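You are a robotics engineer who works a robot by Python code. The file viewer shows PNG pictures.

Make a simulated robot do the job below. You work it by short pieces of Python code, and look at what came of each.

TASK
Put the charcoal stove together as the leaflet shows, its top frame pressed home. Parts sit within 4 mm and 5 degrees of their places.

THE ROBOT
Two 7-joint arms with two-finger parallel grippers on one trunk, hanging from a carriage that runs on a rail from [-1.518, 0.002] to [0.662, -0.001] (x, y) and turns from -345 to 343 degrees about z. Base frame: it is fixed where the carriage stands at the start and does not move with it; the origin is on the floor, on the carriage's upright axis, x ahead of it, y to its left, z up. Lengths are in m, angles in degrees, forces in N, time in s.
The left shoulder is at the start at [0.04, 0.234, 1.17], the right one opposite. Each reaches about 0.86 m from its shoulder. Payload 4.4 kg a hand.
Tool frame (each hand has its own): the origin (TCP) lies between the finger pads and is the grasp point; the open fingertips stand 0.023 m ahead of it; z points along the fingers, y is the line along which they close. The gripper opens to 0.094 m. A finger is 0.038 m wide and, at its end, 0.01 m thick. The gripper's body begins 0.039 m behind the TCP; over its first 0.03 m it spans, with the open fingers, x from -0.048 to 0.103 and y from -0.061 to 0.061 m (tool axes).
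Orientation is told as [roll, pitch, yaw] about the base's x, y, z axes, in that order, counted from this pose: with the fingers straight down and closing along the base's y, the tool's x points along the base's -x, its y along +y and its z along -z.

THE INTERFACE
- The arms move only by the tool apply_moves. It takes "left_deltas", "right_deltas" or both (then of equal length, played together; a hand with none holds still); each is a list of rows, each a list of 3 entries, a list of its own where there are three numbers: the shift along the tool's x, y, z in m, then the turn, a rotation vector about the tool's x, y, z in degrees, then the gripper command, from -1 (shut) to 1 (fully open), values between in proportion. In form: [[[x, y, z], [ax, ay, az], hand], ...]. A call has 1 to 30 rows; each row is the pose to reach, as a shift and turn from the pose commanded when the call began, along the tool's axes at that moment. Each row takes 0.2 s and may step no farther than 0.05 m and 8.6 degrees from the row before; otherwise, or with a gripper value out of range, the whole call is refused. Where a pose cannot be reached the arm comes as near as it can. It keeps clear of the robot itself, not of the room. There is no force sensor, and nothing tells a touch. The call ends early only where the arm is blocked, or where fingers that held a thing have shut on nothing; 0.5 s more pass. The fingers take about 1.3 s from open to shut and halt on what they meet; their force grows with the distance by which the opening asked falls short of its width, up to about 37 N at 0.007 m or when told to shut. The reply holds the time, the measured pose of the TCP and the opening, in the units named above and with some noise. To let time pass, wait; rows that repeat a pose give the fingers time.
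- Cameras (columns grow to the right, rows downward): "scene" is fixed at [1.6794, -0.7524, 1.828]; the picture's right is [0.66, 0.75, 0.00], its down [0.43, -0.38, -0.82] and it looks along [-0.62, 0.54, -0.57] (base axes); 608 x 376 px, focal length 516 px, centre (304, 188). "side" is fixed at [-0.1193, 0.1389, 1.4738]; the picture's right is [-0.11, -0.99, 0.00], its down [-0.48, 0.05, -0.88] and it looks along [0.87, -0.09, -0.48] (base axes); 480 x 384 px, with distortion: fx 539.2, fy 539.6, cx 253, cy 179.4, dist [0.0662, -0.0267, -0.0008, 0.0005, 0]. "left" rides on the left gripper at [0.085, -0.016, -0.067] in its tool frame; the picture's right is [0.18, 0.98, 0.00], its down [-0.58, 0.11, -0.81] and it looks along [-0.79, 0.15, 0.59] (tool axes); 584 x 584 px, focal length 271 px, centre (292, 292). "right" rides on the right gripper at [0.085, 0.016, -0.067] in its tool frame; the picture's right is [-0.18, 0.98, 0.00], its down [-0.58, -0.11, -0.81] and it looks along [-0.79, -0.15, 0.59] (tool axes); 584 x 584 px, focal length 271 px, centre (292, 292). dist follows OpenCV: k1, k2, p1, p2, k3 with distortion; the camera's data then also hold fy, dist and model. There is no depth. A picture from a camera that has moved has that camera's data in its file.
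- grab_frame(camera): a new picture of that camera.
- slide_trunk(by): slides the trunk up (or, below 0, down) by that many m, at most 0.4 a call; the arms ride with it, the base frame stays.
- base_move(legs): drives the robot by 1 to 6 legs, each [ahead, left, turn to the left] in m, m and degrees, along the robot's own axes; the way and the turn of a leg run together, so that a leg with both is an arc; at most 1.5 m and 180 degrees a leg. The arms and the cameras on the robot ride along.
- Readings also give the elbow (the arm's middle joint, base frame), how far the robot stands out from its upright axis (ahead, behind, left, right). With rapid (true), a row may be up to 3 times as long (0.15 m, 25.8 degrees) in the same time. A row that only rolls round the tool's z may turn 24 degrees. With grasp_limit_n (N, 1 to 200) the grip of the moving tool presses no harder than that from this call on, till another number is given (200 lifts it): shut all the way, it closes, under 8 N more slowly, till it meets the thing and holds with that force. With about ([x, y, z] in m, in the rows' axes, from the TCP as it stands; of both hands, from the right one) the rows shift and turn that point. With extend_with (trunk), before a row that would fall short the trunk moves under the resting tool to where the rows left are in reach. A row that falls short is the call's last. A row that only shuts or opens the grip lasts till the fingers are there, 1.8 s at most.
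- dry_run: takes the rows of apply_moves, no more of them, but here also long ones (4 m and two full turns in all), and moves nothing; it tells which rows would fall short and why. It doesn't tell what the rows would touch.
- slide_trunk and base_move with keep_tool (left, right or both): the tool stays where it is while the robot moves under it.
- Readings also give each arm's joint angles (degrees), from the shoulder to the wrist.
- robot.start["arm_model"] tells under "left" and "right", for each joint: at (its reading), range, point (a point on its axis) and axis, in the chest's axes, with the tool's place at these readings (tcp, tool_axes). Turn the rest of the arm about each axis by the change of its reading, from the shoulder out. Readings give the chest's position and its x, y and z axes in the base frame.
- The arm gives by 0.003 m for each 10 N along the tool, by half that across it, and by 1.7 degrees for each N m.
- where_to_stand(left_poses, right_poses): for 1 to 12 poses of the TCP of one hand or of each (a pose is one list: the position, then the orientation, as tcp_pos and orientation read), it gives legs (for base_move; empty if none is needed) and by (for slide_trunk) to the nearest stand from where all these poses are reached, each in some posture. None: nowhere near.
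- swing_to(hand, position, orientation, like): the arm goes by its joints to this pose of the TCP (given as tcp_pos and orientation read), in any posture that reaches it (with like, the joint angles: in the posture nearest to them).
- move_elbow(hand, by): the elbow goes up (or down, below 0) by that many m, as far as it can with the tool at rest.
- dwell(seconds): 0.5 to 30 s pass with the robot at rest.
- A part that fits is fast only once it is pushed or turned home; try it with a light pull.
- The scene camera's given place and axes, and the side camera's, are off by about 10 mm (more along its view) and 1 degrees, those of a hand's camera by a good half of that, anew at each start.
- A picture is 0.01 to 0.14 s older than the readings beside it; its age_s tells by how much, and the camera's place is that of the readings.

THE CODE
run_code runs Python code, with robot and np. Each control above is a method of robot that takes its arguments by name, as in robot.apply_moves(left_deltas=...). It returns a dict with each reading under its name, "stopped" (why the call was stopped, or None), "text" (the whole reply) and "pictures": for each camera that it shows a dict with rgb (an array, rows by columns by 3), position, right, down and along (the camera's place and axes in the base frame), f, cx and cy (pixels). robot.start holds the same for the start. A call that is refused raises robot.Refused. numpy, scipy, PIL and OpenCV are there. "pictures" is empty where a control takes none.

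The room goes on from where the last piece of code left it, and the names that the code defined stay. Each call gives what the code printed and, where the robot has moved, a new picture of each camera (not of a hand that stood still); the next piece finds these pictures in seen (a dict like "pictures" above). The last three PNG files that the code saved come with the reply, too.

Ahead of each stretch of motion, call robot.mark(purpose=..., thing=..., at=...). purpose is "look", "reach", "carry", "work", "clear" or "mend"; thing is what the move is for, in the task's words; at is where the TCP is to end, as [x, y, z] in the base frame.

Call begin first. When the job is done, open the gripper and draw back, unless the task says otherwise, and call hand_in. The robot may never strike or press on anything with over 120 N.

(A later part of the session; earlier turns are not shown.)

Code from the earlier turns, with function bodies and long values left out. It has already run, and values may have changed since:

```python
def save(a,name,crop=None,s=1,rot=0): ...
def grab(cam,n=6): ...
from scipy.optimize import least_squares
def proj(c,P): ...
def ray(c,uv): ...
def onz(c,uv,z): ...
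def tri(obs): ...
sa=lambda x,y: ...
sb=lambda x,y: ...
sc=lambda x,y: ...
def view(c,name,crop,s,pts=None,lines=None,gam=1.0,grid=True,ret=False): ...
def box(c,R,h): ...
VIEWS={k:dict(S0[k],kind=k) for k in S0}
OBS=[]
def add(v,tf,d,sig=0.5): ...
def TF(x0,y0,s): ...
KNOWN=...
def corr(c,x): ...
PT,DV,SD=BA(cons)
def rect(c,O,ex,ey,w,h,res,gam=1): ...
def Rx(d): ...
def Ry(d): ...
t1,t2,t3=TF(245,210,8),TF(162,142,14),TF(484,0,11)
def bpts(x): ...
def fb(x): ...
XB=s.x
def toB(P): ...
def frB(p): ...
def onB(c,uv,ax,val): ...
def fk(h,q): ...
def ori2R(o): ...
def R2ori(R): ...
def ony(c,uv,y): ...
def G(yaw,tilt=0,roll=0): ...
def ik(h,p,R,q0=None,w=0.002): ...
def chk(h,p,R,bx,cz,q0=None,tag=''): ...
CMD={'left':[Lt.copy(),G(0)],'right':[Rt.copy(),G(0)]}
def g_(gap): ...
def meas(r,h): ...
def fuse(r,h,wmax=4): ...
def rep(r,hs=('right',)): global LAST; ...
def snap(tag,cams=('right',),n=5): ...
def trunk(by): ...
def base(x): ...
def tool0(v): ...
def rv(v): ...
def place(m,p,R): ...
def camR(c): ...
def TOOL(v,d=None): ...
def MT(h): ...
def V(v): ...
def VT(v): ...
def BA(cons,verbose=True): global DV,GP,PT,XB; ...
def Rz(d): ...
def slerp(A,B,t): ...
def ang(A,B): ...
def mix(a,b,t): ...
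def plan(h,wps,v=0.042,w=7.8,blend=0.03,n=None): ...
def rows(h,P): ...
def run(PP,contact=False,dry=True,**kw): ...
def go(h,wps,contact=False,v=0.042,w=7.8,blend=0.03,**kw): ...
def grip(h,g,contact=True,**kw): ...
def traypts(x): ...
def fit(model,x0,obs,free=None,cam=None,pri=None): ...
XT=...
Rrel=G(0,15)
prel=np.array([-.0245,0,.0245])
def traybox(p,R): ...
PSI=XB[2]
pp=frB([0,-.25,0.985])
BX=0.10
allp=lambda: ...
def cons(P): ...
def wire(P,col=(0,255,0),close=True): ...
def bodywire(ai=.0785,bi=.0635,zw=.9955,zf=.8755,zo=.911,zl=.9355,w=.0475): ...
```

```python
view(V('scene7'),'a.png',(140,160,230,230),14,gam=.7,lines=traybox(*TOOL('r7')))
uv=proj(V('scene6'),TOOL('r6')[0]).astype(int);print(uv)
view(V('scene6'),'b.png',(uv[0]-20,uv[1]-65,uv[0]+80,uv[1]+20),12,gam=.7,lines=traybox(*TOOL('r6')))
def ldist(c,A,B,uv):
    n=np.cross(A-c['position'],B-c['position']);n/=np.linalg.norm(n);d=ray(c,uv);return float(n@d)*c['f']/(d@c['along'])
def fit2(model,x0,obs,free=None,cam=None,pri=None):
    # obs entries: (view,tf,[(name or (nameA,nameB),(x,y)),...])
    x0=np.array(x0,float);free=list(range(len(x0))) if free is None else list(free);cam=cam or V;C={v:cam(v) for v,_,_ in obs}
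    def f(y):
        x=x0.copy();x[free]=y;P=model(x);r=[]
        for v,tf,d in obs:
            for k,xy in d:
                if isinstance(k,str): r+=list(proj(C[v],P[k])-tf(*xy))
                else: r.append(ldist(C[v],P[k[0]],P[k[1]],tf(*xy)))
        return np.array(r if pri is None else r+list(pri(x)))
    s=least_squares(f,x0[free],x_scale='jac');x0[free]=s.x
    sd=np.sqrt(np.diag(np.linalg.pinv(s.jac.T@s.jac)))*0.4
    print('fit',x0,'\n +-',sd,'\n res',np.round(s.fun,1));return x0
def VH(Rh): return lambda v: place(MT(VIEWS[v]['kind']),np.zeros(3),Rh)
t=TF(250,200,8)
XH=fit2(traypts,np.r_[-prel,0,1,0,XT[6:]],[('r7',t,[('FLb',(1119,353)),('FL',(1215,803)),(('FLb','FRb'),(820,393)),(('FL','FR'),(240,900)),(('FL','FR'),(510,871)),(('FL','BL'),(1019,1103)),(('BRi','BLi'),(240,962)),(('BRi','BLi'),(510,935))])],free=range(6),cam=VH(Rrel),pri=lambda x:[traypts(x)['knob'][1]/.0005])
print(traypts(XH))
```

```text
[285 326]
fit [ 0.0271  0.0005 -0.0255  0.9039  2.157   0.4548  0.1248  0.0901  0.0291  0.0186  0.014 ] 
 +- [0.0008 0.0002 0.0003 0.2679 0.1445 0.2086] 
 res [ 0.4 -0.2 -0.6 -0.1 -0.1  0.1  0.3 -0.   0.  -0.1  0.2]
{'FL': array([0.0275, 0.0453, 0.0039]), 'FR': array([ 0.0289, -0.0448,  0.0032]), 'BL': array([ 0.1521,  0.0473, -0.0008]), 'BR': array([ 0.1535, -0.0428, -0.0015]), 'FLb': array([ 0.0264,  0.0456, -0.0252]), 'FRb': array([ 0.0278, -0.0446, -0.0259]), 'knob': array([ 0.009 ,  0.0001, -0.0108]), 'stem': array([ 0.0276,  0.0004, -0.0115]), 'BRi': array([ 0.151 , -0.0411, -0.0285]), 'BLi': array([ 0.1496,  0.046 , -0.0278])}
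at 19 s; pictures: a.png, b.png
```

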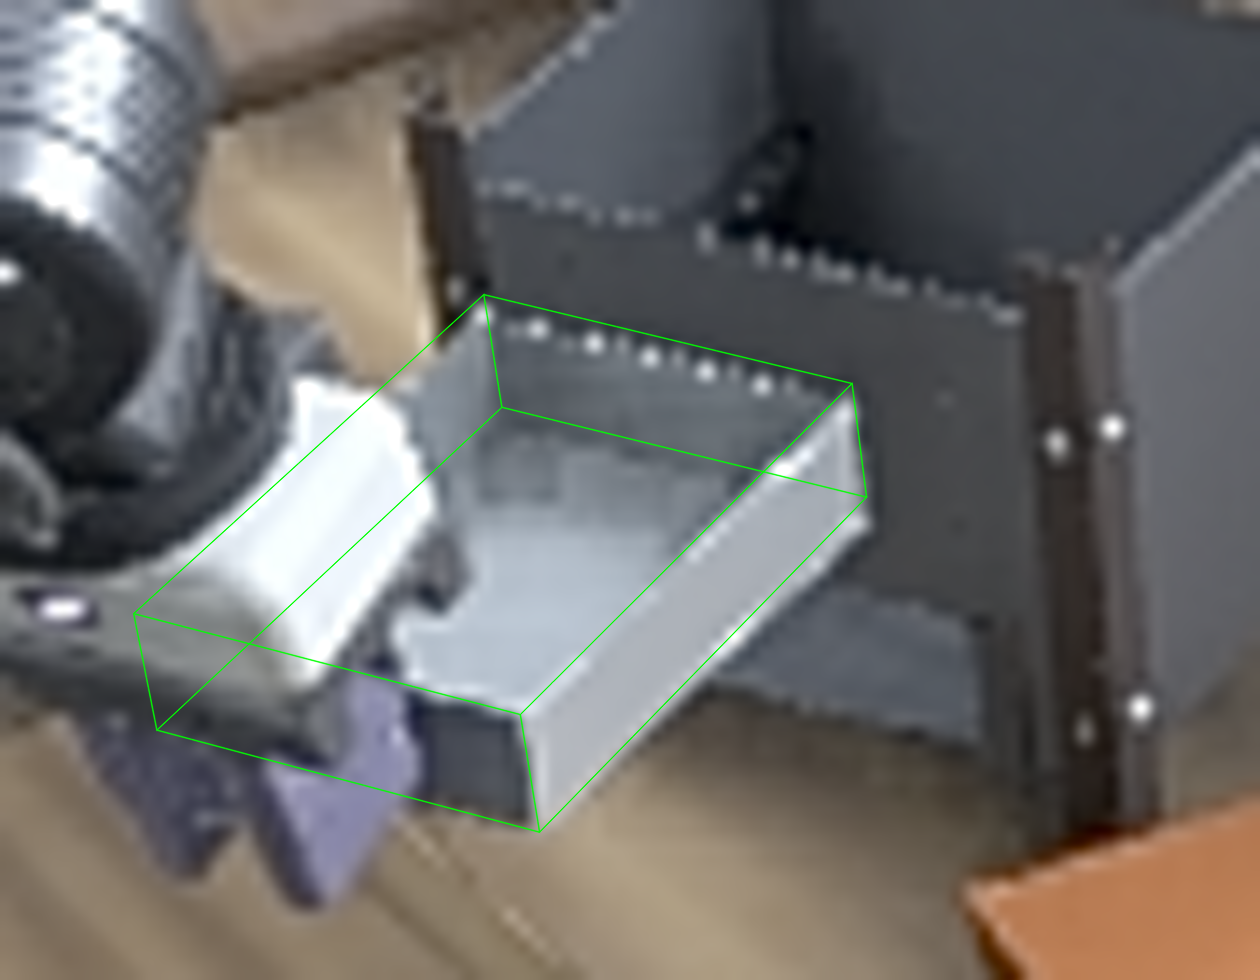

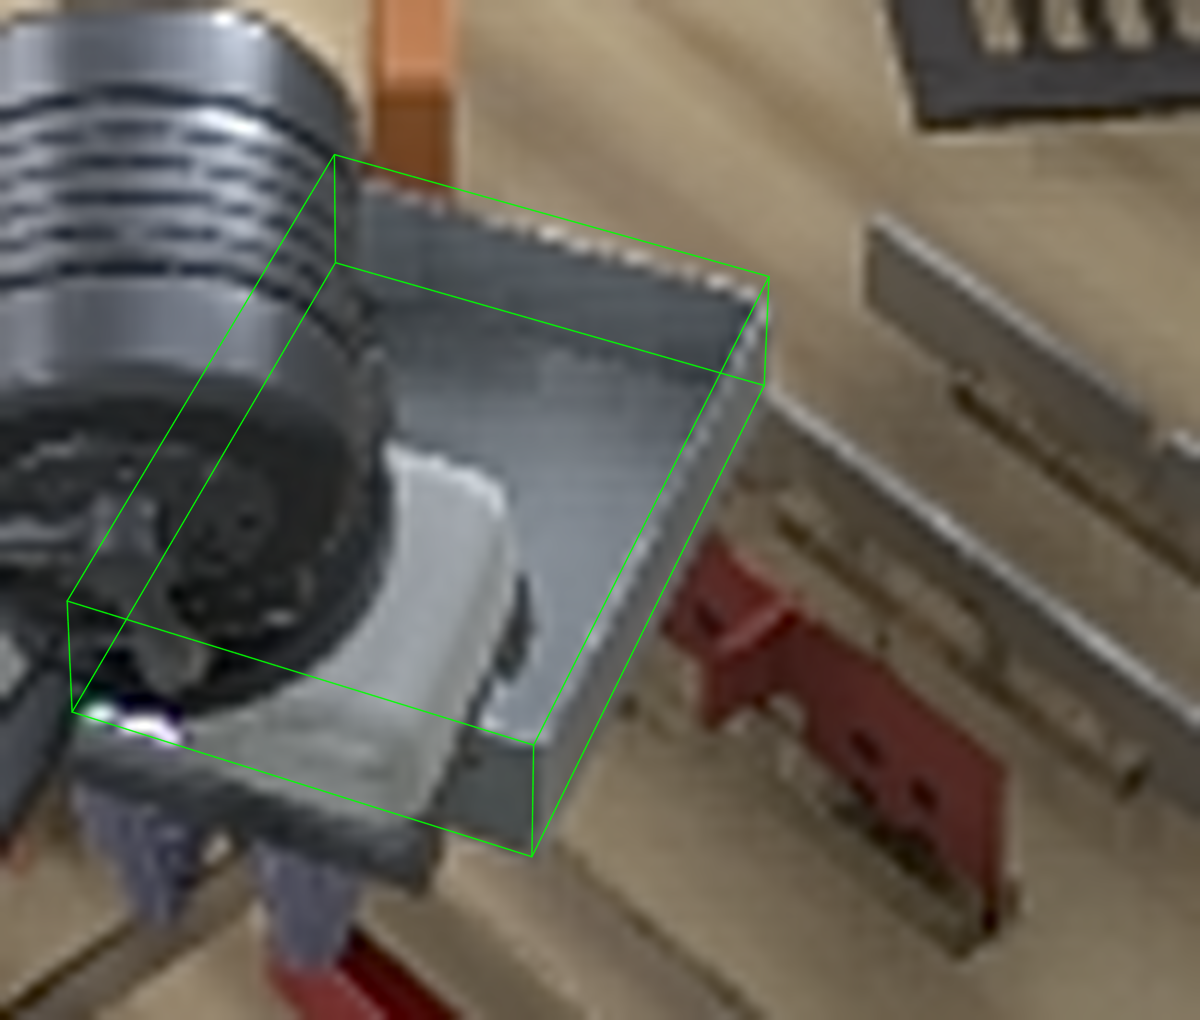

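```python
def inhand(Rh,tag2=None):
    def f(v):
        if VIEWS[v]['kind']=='right': return place(MT('right'),np.zeros(3),Rh)
        tg=''.join(ch for ch in v if ch.isdigit());p,R=TOOL('r'+tg);A=Rh@R.T
        return place(V(v),-A@p,A)
    return f
tp0=traypts
def traypts(x):
    d=tp0(x);d['BRb']=d['BR']+d['FRb']-d['FR'];d['BLb']=d['BL']+d['FRb']-d['FR'];return d
o7=('r7',t,[('FLb',(1119,353)),('FL',(1215,803)),(('FLb','FRb'),(820,393)),(('FL','FR'),(240,900)),(('FL','FR'),(510,871)),(('FL','BL'),(1019,1103)),(('BRi','BLi'),(240,962)),(('BRi','BLi'),(510,935))])
XH=fit2(traypts,XH,[o7,('scene7',TF(140,160,14),[('BR',(850,402)),('BL',(480,309)),('FR',(524,716)),('FRb',(541,830)),('BRb',(869,523))]),('scene6',TF(265,261,12),[('BR',(769,297)),('FR',(537,745)),('FRb',(535,855))])],free=range(6),cam=inhand(Rrel),pri=lambda x:[traypts(x)['knob'][1]/.0005])
def RofX(x): return Rz(x[3])@Ry(x[4])@Rx(x[5])
def toolfor(po,Ro,x,Rh):
    # tool pose that puts the held part's frame at (po,Ro)
    A=Ro@RofX(x).T;return np.array(po)-A@x[:3],A@Rh
PSI=XB[2]
p1,R1=toolfor(frB([0,-.078-.125,.878]),Rz(PSI+90),XH,Rrel);print(p1,R2ori(R1),toB(p1))
robot.mark(purpose='carry',thing='ash tray',at=frB([0,-.1,.902]).tolist())
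go('right',[(p1+Rz(PSI)@[0,-.015,.004],R1),(p1,R1)],v=0.025);snap('8',('right','scene'))
def boxX(x,Rh,p,R,c,h):
    A=R@Rh.T;Ro=A@RofX(x);return box(p+A@x[:3]+Ro@np.array(c),Ro,h)
tb_=lambda v:boxX(XH,Rrel,*TOOL(v),[.0624,0,.0145],[.0624,.045,.0145])
view(V('r8'),'a.png',(250,200,450,360),7,gam=.55,pts=allp(),lines=tb_('r8')+bodywire())
view(V('scene8'),'b.png',(140,170,235,255),13,gam=.7,lines=tb_('r8')+bodywire()[-4:])
view(V('scene8'),'c.png',(140,170,235,255),13,gam=.7)
```

```text
fit [ 0.0251  0.0003 -0.0249  0.4554  2.1099  0.6668  0.1248  0.0901  0.0291  0.0186  0.014 ] 
 +- [0.0005 0.0001 0.0002 0.1868 0.1298 0.1869] 
 res [ 0.7 -0.4 -0.4  0.5 -0.6 -0.1  0.3 -0.4  0.1 -0.2  0.4 -0.2  0.4 -0.1  0.2 -0.3  0.1  0.2 -0.2 -0.6 -0.2 -0.6  0.1 -0.4 -0.2  0.1 -0.1]
[ 0.5628 -0.2282  0.902 ] [ -0.6801 -17.114  115.3588] [-0.0002 -0.229   0.902 ]
t 20.3 stopped None base [0.0996, -0.0005, 0.5] chest [0.0982, -0.0001, 1.301]
  right [ 0.5612 -0.2276  0.9006] [-1.0, -17.1, 115.7] gap 0.0181 dmm [-1.6  0.6 -1.4] ddeg [ 0.12 -0.28  0.25] 
    q [67.0, 49.3, -98.5, 98.7, 86.7, -59.0, -68.3] elb [0.3843, -0.4992, 1.1926]
["right joints allow a turn about the tool's z of: [240.0, -100.0]"]
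at 20 s; pictures: scene, right, side, a.png, b.png, c.png
```

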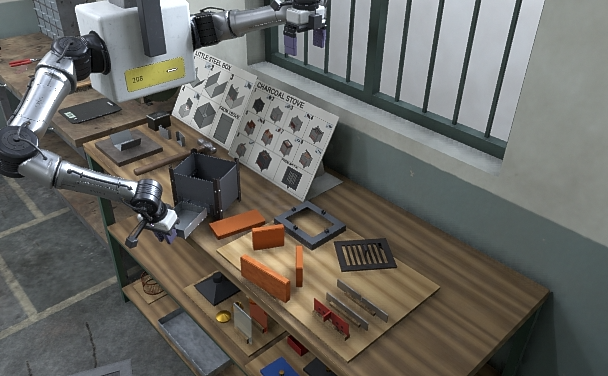

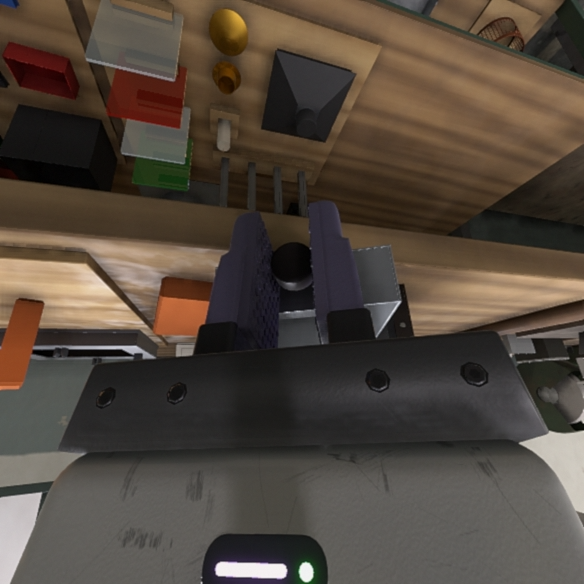

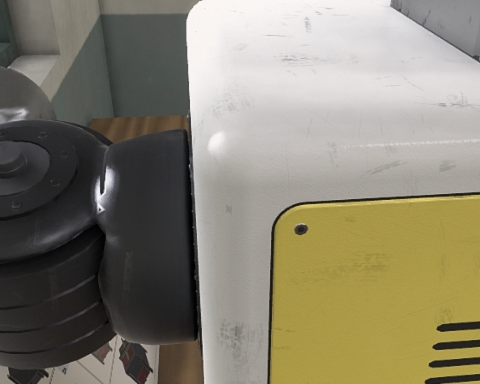

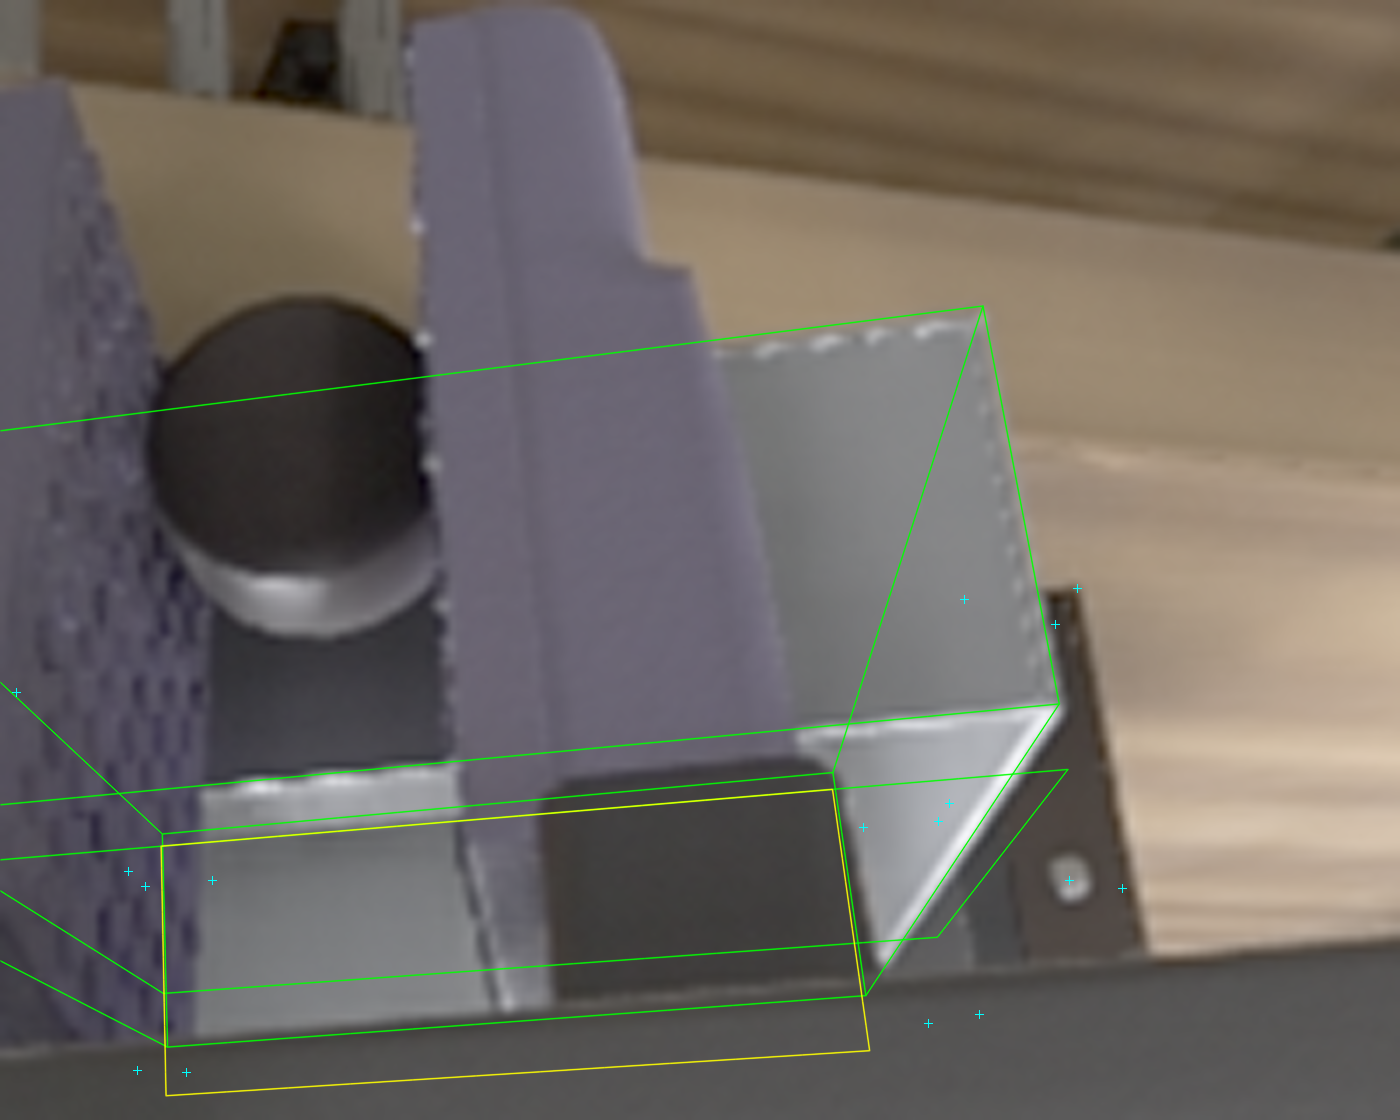

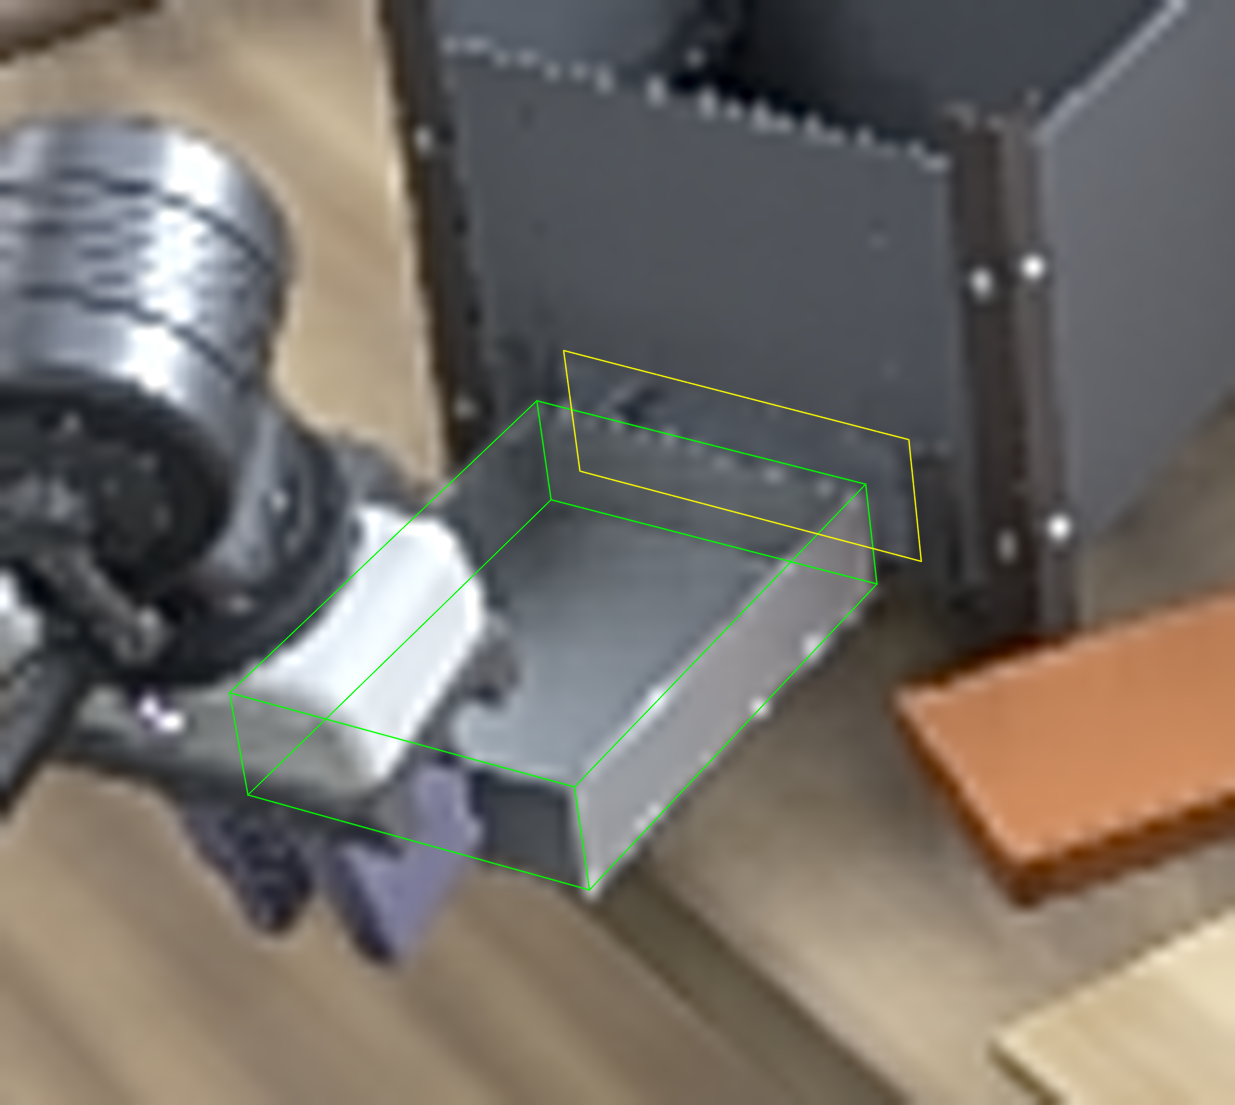

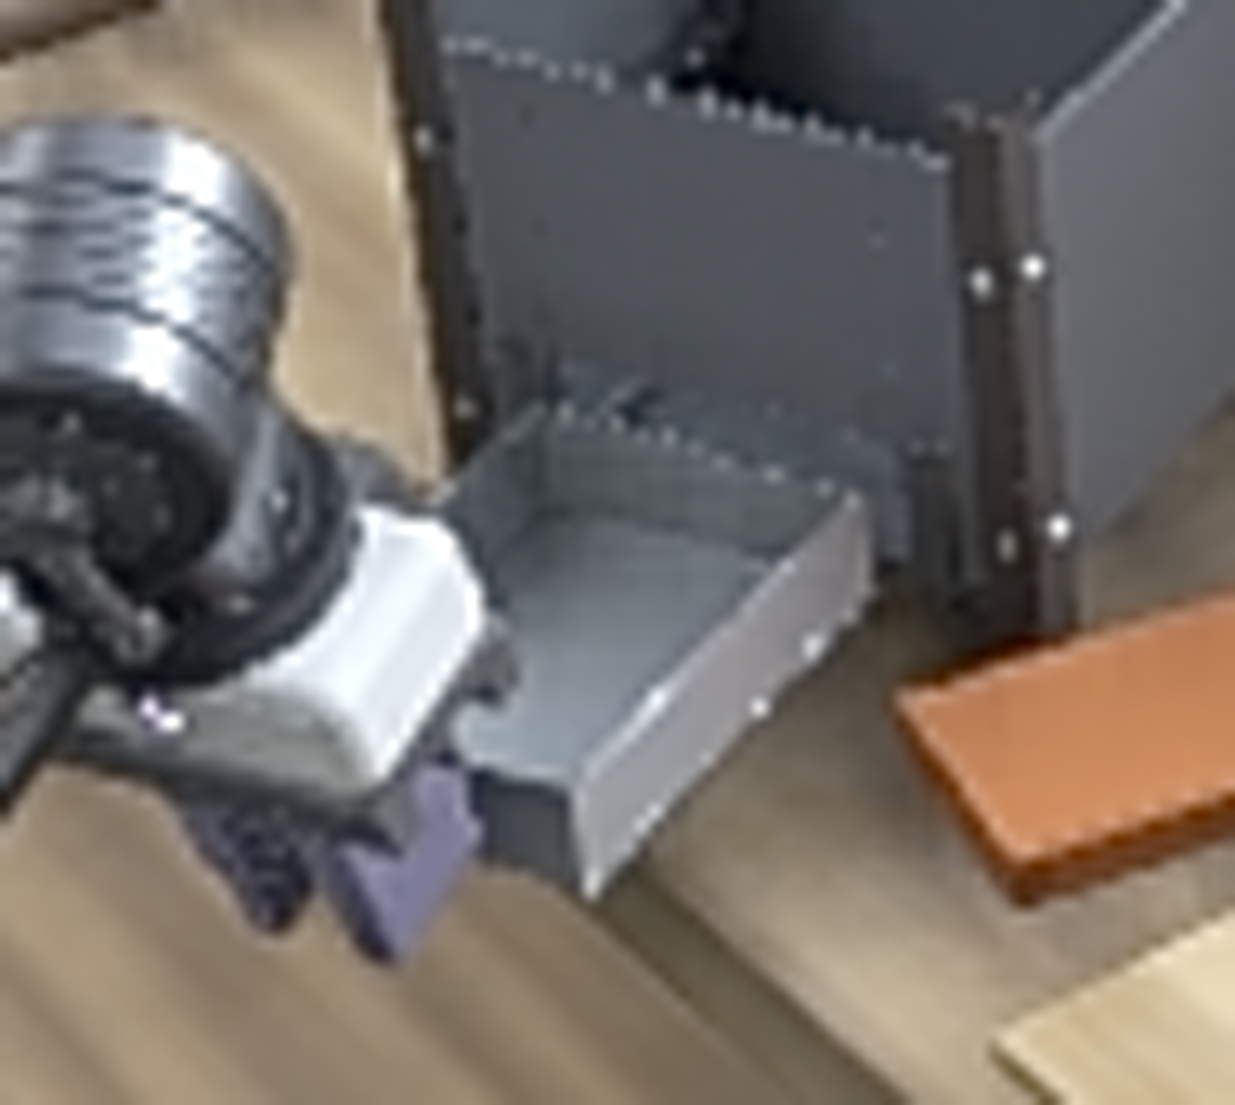

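```python
t8=TF(250,200,7)
add('r8',t8,{'B:FLf1':(1070,876),'B:FLbot':(1079,591)});BA(cons,False);PSI=XB[2]
XH=fit2(traypts,XH,[('r8',t8,[('FLb',(980,309)),('FL',(1063,703)),(('FLb','FRb'),(720,346)),(('FL','FR'),(210,790)),(('FL','FR'),(445,764)),(('FL','BL'),(892,965)),(('BRi','BLi'),(210,840)),(('BRi','BLi'),(445,817))]),
 ('scene8',TF(140,170,13),[('BR',(862,493)),('BL',(543,403)),('FR',(578,789)),('FRb',(592,897)),('BRb',(874,597))])],free=range(6),cam=inhand(Rrel),pri=lambda x:[traypts(x)['knob'][1]/.0005])
p,R=TOOL('r8');print('tool',toB(p),R2ori(R),'cmd',toB(CMD['right'][0]),R2ori(CMD['right'][1]))
for k,q in traypts(XH).items(): print(k,toB(p+R@Rrel.T@q))
t=TF(245,214,8)
print('floor edge',[onB(V('side'),t(*xy),1,-.0655) for xy in((724,698),(825,790))],'top edge',[onB(V('side'),t(*xy),1,-.0635) for xy in((738,562),(943,745))])
print('scene floor',[onB(V('scene'),t2(*xy),1,-.0655) for xy in((350,915),(500,955),(620,987))],'top',[onB(V('scene'),TF(140,160,14)(*xy),1,-.0655) for xy in((830,585),(960,620))])
```

```text
scene [10.4 -6.2 13. ] [ 1.38  1.53 -0.08] +- [4.4 4.1 1.9] [0.16 0.16 0.07]
side [-9.2 -1.9  9.7] [-0.44  0.39 -0.2 ] +- [1.5 1.3 1.4] [0.08 0.08 0.1 ]
left [ 1.7  1.4 -5.8] [-0.85 -0.4   0.55] +- [0.2 0.7 0.7] [0.09 0.07 0.04]
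right [-1.1  0.9  2.1] [0.29 0.42 0.17] +- [0.1 0.7 0.6] [0.09 0.06 0.04]
XB [ 0.464  -0.0215 25.6129  0.083   0.0679  0.0149  0.0079  1.0098  0.8912  0.9663  0.8515] 
 +- [0.0005 0.0006 0.1415 0.0002 0.0002 0.0003 0.0003 0.0008 0.0009 0.0008 0.0009]
fit [ 0.0256  0.0003 -0.0249  0.5708  2.2849  0.6268  0.1248  0.0901  0.0291  0.0186  0.014 ] 
 +- [0.0006 0.0001 0.0002 0.2208 0.1361 0.1954] 
 res [ 0.5 -0.2 -0.4  0.5 -0.7 -0.2  0.3 -0.5  0.1 -0.1  0.3 -0.7 -0.5 -0.2 -0.2 -0.3 -0.1 -0.6  0.3 -1.  -0. ]
tool [-0.0007 -0.2287  0.901 ] [ -0.9694 -17.1332 115.6888] cmd [-0.0008 -0.2284  0.9013] [ -0.8401 -17.1072 115.5294]
FL [-0.0457 -0.2025  0.9059]
FR [ 0.0444 -0.2019  0.9064]
BL [-0.0465 -0.0777  0.9056]
BR [ 0.0436 -0.0771  0.9061]
FLb [-0.0456 -0.2025  0.8768]
FRb [ 0.0445 -0.202   0.8773]
knob [-0.0005 -0.2208  0.8912]
stem [-0.0006 -0.2022  0.8911]
BRi [ 0.0423 -0.0787  0.879 ]
BLi [-0.0449 -0.0792  0.8785]
BRb [ 0.0438 -0.0772  0.877 ]
BLb [-0.0464 -0.0778  0.8765]
floor edge [array([ 0.0442, -0.0655,  0.8761]), array([ 0.0138, -0.0655,  0.8762])] top edge [array([ 0.0421, -0.0635,  0.9135]), array([-0.0165, -0.0635,  0.9126])]
scene floor [array([-0.0375, -0.0655,  0.8752]), array([ 0.0015, -0.0655,  0.8751]), array([ 0.0323, -0.0655,  0.8751])] top [array([ 0.011 , -0.0655,  0.9099]), array([ 0.0438, -0.0655,  0.9095])]
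at 20 s; pictures: none, as the robot has not moved
```

```python
RB=Rz(PSI)
p,R=CMD['right'];Rn=Rz(-0.2)@R
pa=p+RB@[.0010,.002,.0027]
robot.mark(purpose='carry',thing='ash tray',at=(pa+RB@[0,.118,0]).tolist())
P=[(pa,Rn,-1)]+[(pa+RB@[0,d,-.0007*min(1,d/.1)],Rn,-1) for d in(.004,.009,.015,.022,.032,.046,.062,.078,.094,.107,.115,.118)]
run({'right':P});snap('9',('right','scene'))
view(V('r9'),'a.png',(130,190,520,370),4,gam=.55,pts=allp(),lines=tb_('r9')+bodywire()[-4:])
view(V('scene9'),'b.png',(150,140,250,245),11,gam=.7,lines=tb_('r9'),pts=[PT['B:'+k] for k in('FRf1','FRf2','FRs1','FRs2','BRs1','BRs2')])
```

```text
t 23.4 stopped None base [0.0996, -0.0005, 0.5] chest [0.0982, -0.0002, 1.3011]
  right [ 0.5113 -0.119   0.9043] [-0.6, -17.3, 115.1] gap 0.0181 dmm [0.3 0.3 1. ] ddeg [ 0.08  0.29 -0.16] 
    q [66.9, 39.7, -101.5, 107.6, 76.5, -58.4, -46.0] elb [0.4196, -0.4509, 1.1724]
["right joints allow a turn about the tool's z of: [220.0, -130.0]"]
at 23 s; pictures: scene, right, side, a.png, b.png
```

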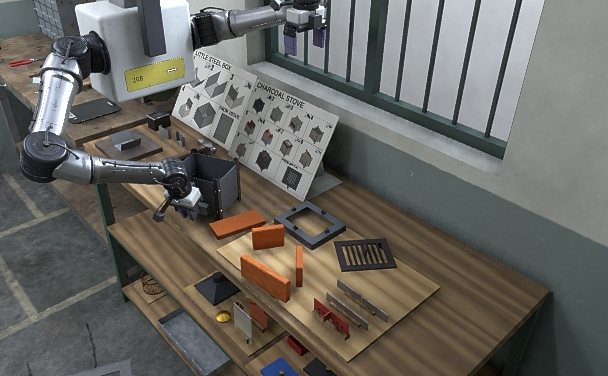

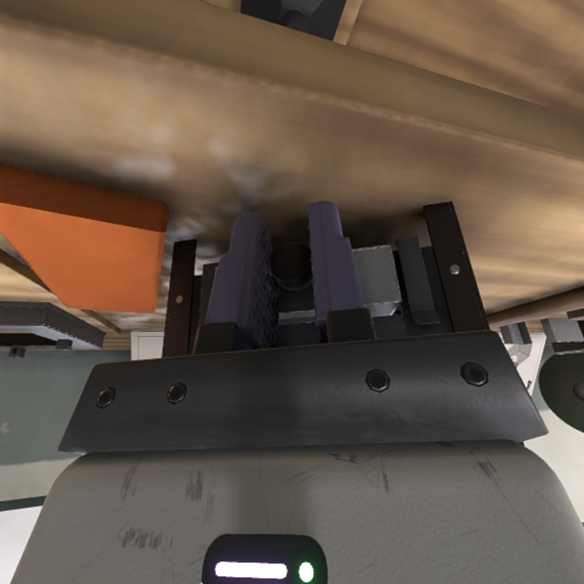

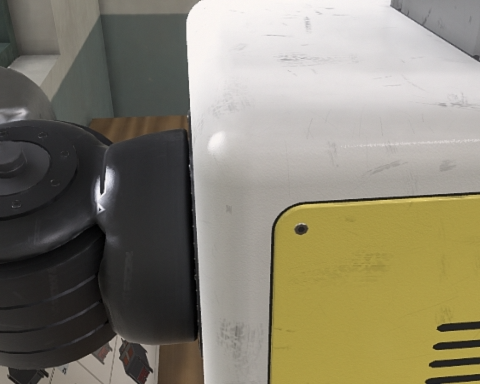

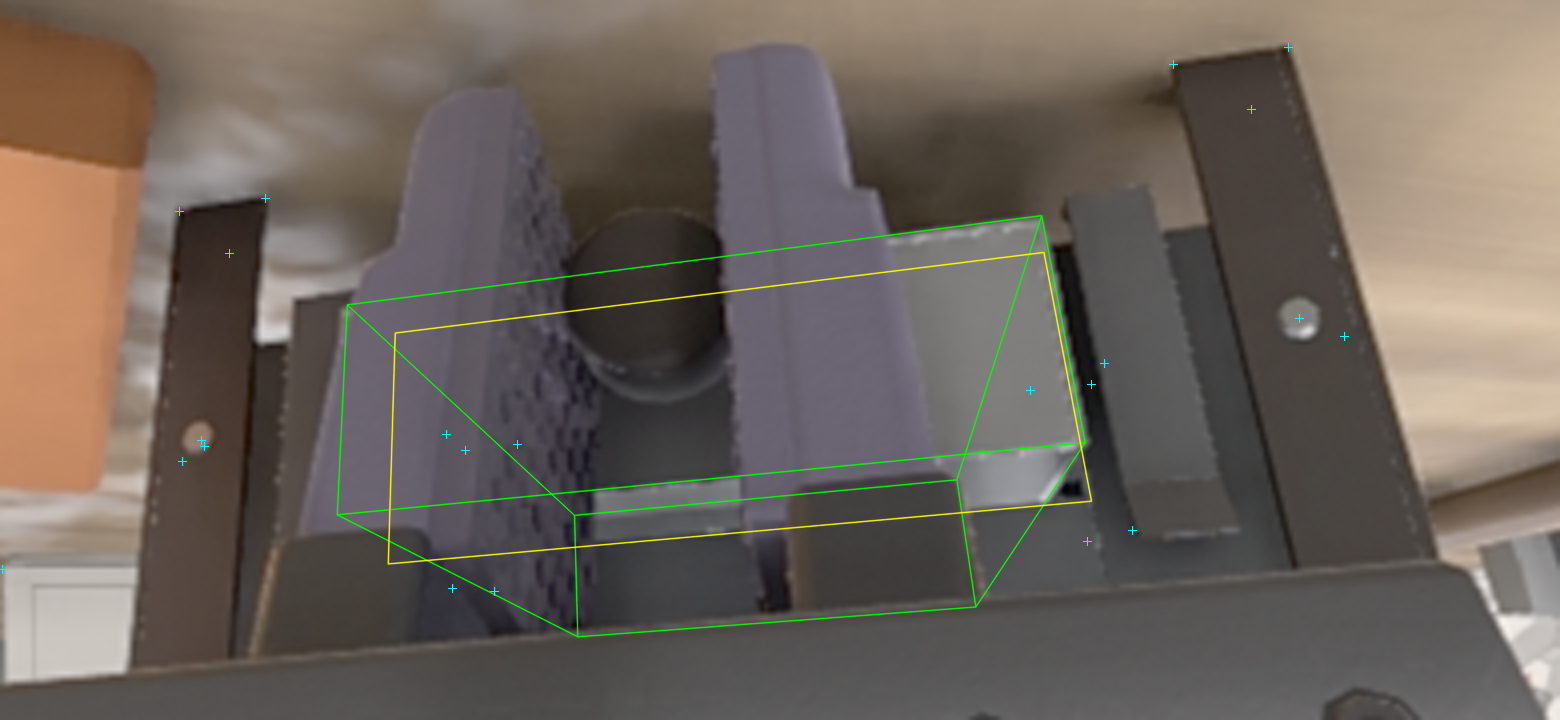

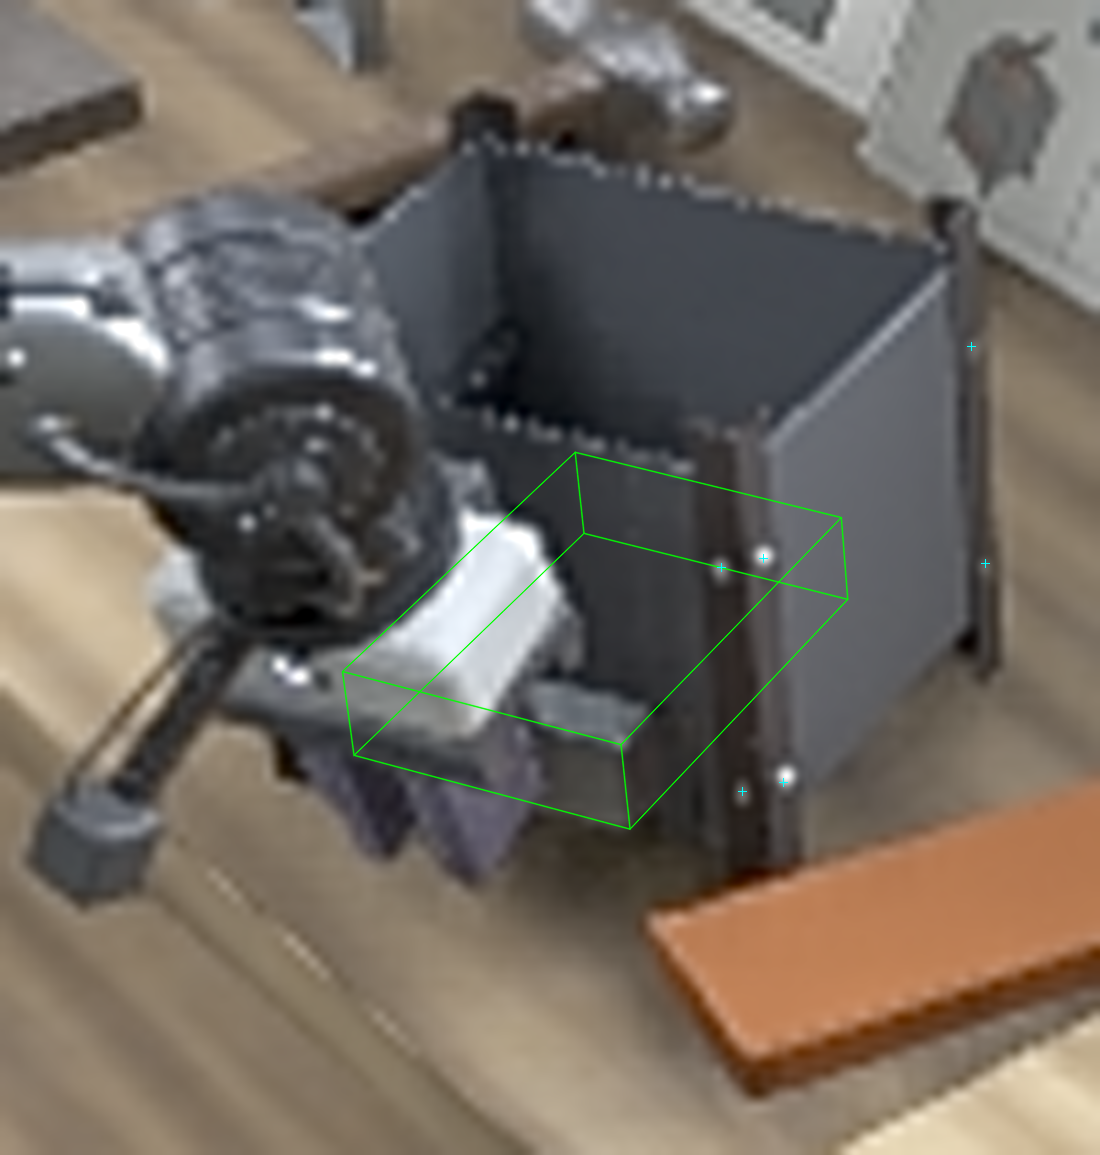

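```python
t9=TF(130,190,4)
add('r9',t9,{'B:FLf1':(1299,318),'B:FLbot':(1292,46),'B:FLbotu':(1172,63),'B:FRf1':(198,437),'B:FRbot':(176,208),'B:FRbotu':(266,196)});BA(cons,False);PSI=XB[2];RB=Rz(PSI)
print(toB(CMD['right'][0]),toB(TOOL('r9')[0]))
robot.mark(purpose='work',thing='ash tray',at=frB([0,-.0897,.901]).tolist())
p,R=CMD['right'];R30=G(PSI+90,30);g=g_(.032)
P=[(p-[0,0,.002],R,g),(p-[0,0,.002],R,g),(frB([0,-.110,.901]),slerp(R,R30,.15),g),(frB([0,-.111,.901]),slerp(R,R30,.6),g),(frB([0,-.109,.901]),R30,g)]+[(frB([0,v,.901]),R30,g) for v in(-.103,-.097,-.093,-.0907,-.0897)]
run({'right':P},contact=True);snap('10',('right','scene'))
view(V('r10'),'a.png',(130,190,540,370),3.8,gam=.55,pts=allp(),lines=bodywire()[-4:])
view(V('r9'),'b.png',(370,195,500,345),9,gam=.45)
```

```text
scene [10.2 -6.5 13. ] [ 1.37  1.54 -0.09] +- [4.3 4.1 1.9] [0.15 0.16 0.07]
side [-9.3 -2.   9.6] [-0.45  0.39 -0.18] +- [1.5 1.3 1.4] [0.08 0.08 0.1 ]
left [ 1.7  1.4 -5.6] [-0.85 -0.41  0.55] +- [0.2 0.7 0.6] [0.09 0.07 0.04]
right [-1.1  0.9  2.2] [0.28 0.43 0.16] +- [0.1 0.7 0.6] [0.09 0.06 0.03]
XB [ 0.4641 -0.0215 25.5777  0.0831  0.068   0.0152  0.0081  1.0096  0.8911  0.9663  0.8514] 
 +- [0.0004 0.0005 0.1228 0.0002 0.0002 0.0002 0.0002 0.0008 0.0008 0.0008 0.0008]
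[ 0.0003 -0.1084  0.9036] [ 0.001  -0.1086  0.9034]
t 25.8 stopped None base [0.0996, -0.0005, 0.5] chest [0.0983, -0.0003, 1.3011]
  right [ 0.5024 -0.1023  0.9006] [0.2, -30.0, 115.4] gap 0.0319 dmm [-0.4  0.2 -0.4] ddeg [-0.07  0.16 -0.08] 
    q [62.5, 40.5, -97.6, 104.6, 88.7, -52.8, -57.8] elb [0.4106, -0.4528, 1.1534]
["right joints allow a turn about the tool's z of: [230.0, -110.0]"]
at 26 s; pictures: scene, right, side, a.png, b.png
```

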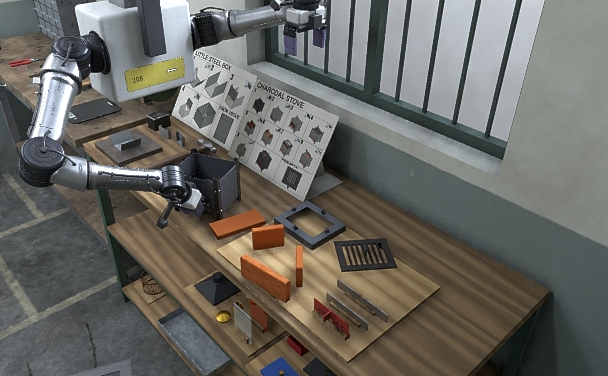

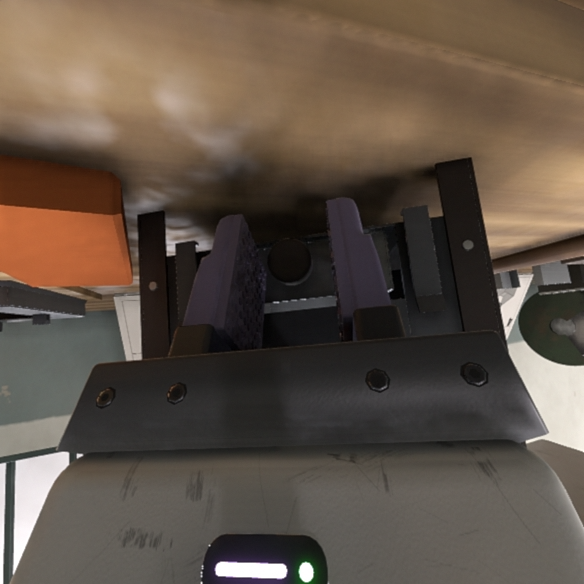

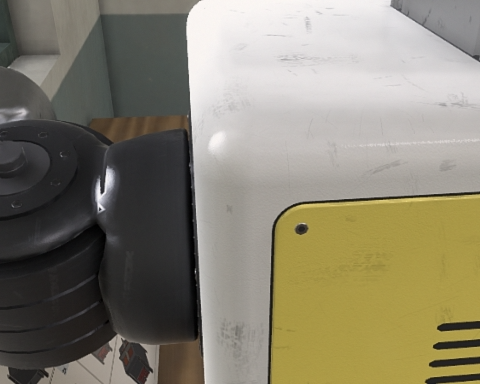

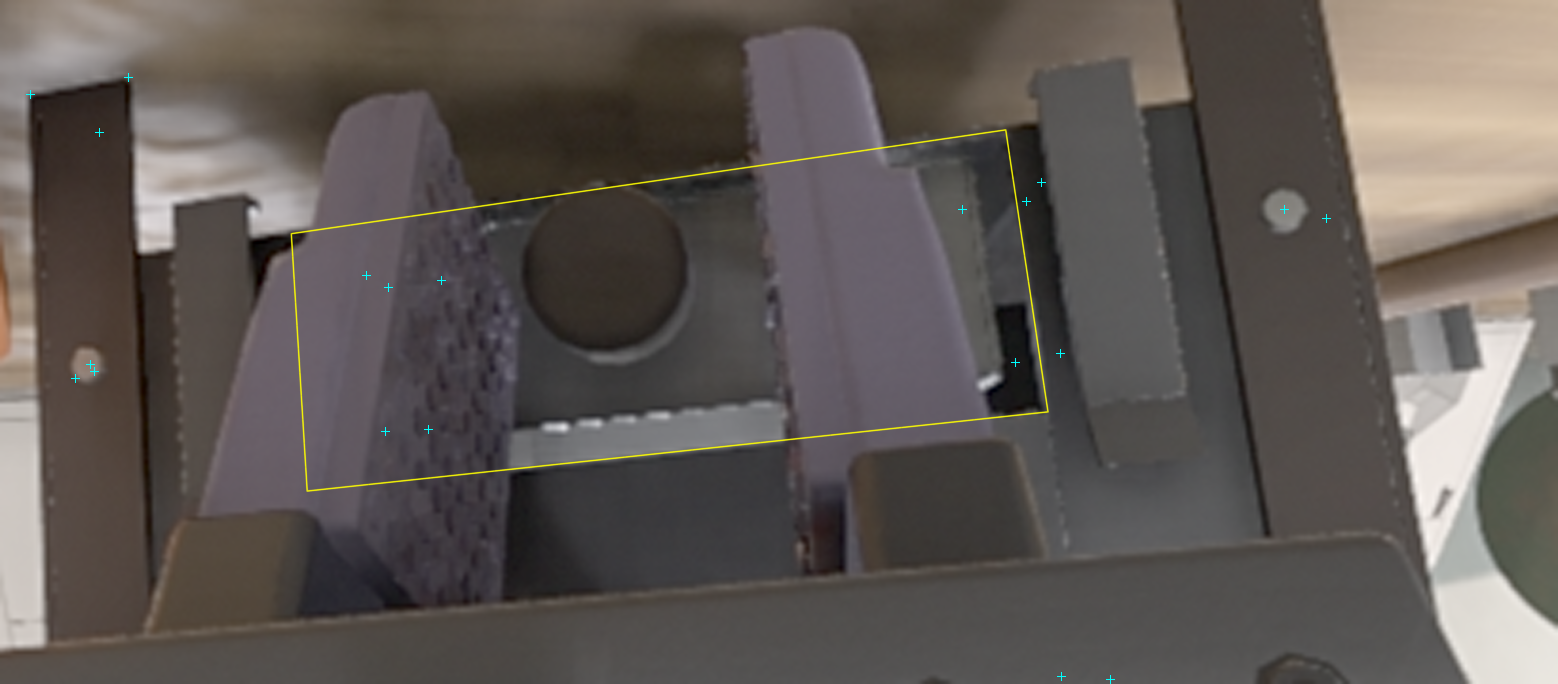

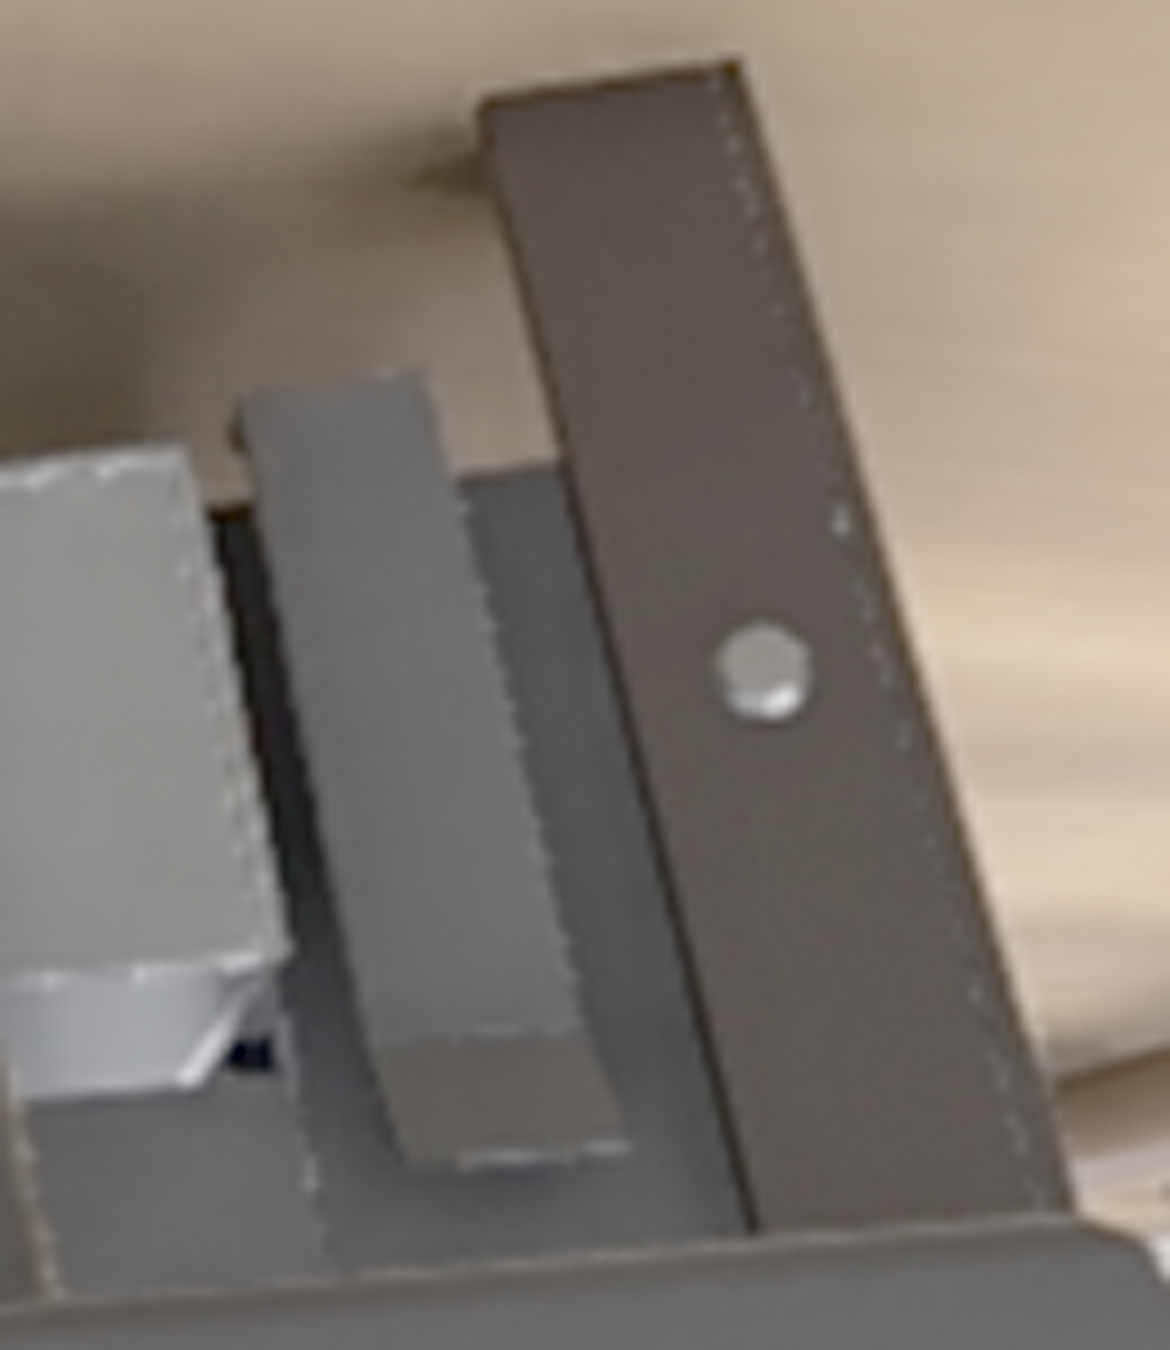

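```python
t10=TF(130,190,3.8)
add('r10',t10,{'B:FLf1':(1284,210),'B:FRf1':(87,364),'B:FRbot':(28,96),'B:FRbotu':(130,79)});BA(cons,False);PSI=XB[2];RB=Rz(PSI)
view(V('r10'),'a.png',(350,195,470,335),10,gam=.45)
view(V('r10'),'b.png',(160,220,350,345),8,gam=.45)
```

```text
scene [10.1 -6.5 13.1] [ 1.37  1.54 -0.09] +- [4.3 4.  1.9] [0.15 0.16 0.07]
side [-9.3 -2.   9.7] [-0.45  0.4  -0.18] +- [1.5 1.3 1.3] [0.08 0.08 0.09]
left [ 1.7  1.4 -5.5] [-0.85 -0.41  0.55] +- [0.2 0.7 0.5] [0.09 0.07 0.04]
right [-1.1  0.9  2.3] [0.28 0.43 0.16] +- [0.1 0.7 0.5] [0.09 0.06 0.03]
XB [ 0.4641 -0.0215 25.5752  0.0831  0.068   0.0153  0.008   1.0096  0.8911  0.9663  0.8515] 
 +- [0.0004 0.0005 0.1186 0.0002 0.0002 0.0002 0.0002 0.0008 0.0007 0.0007 0.0008]
at 26 s; pictures: a.png, b.png
```

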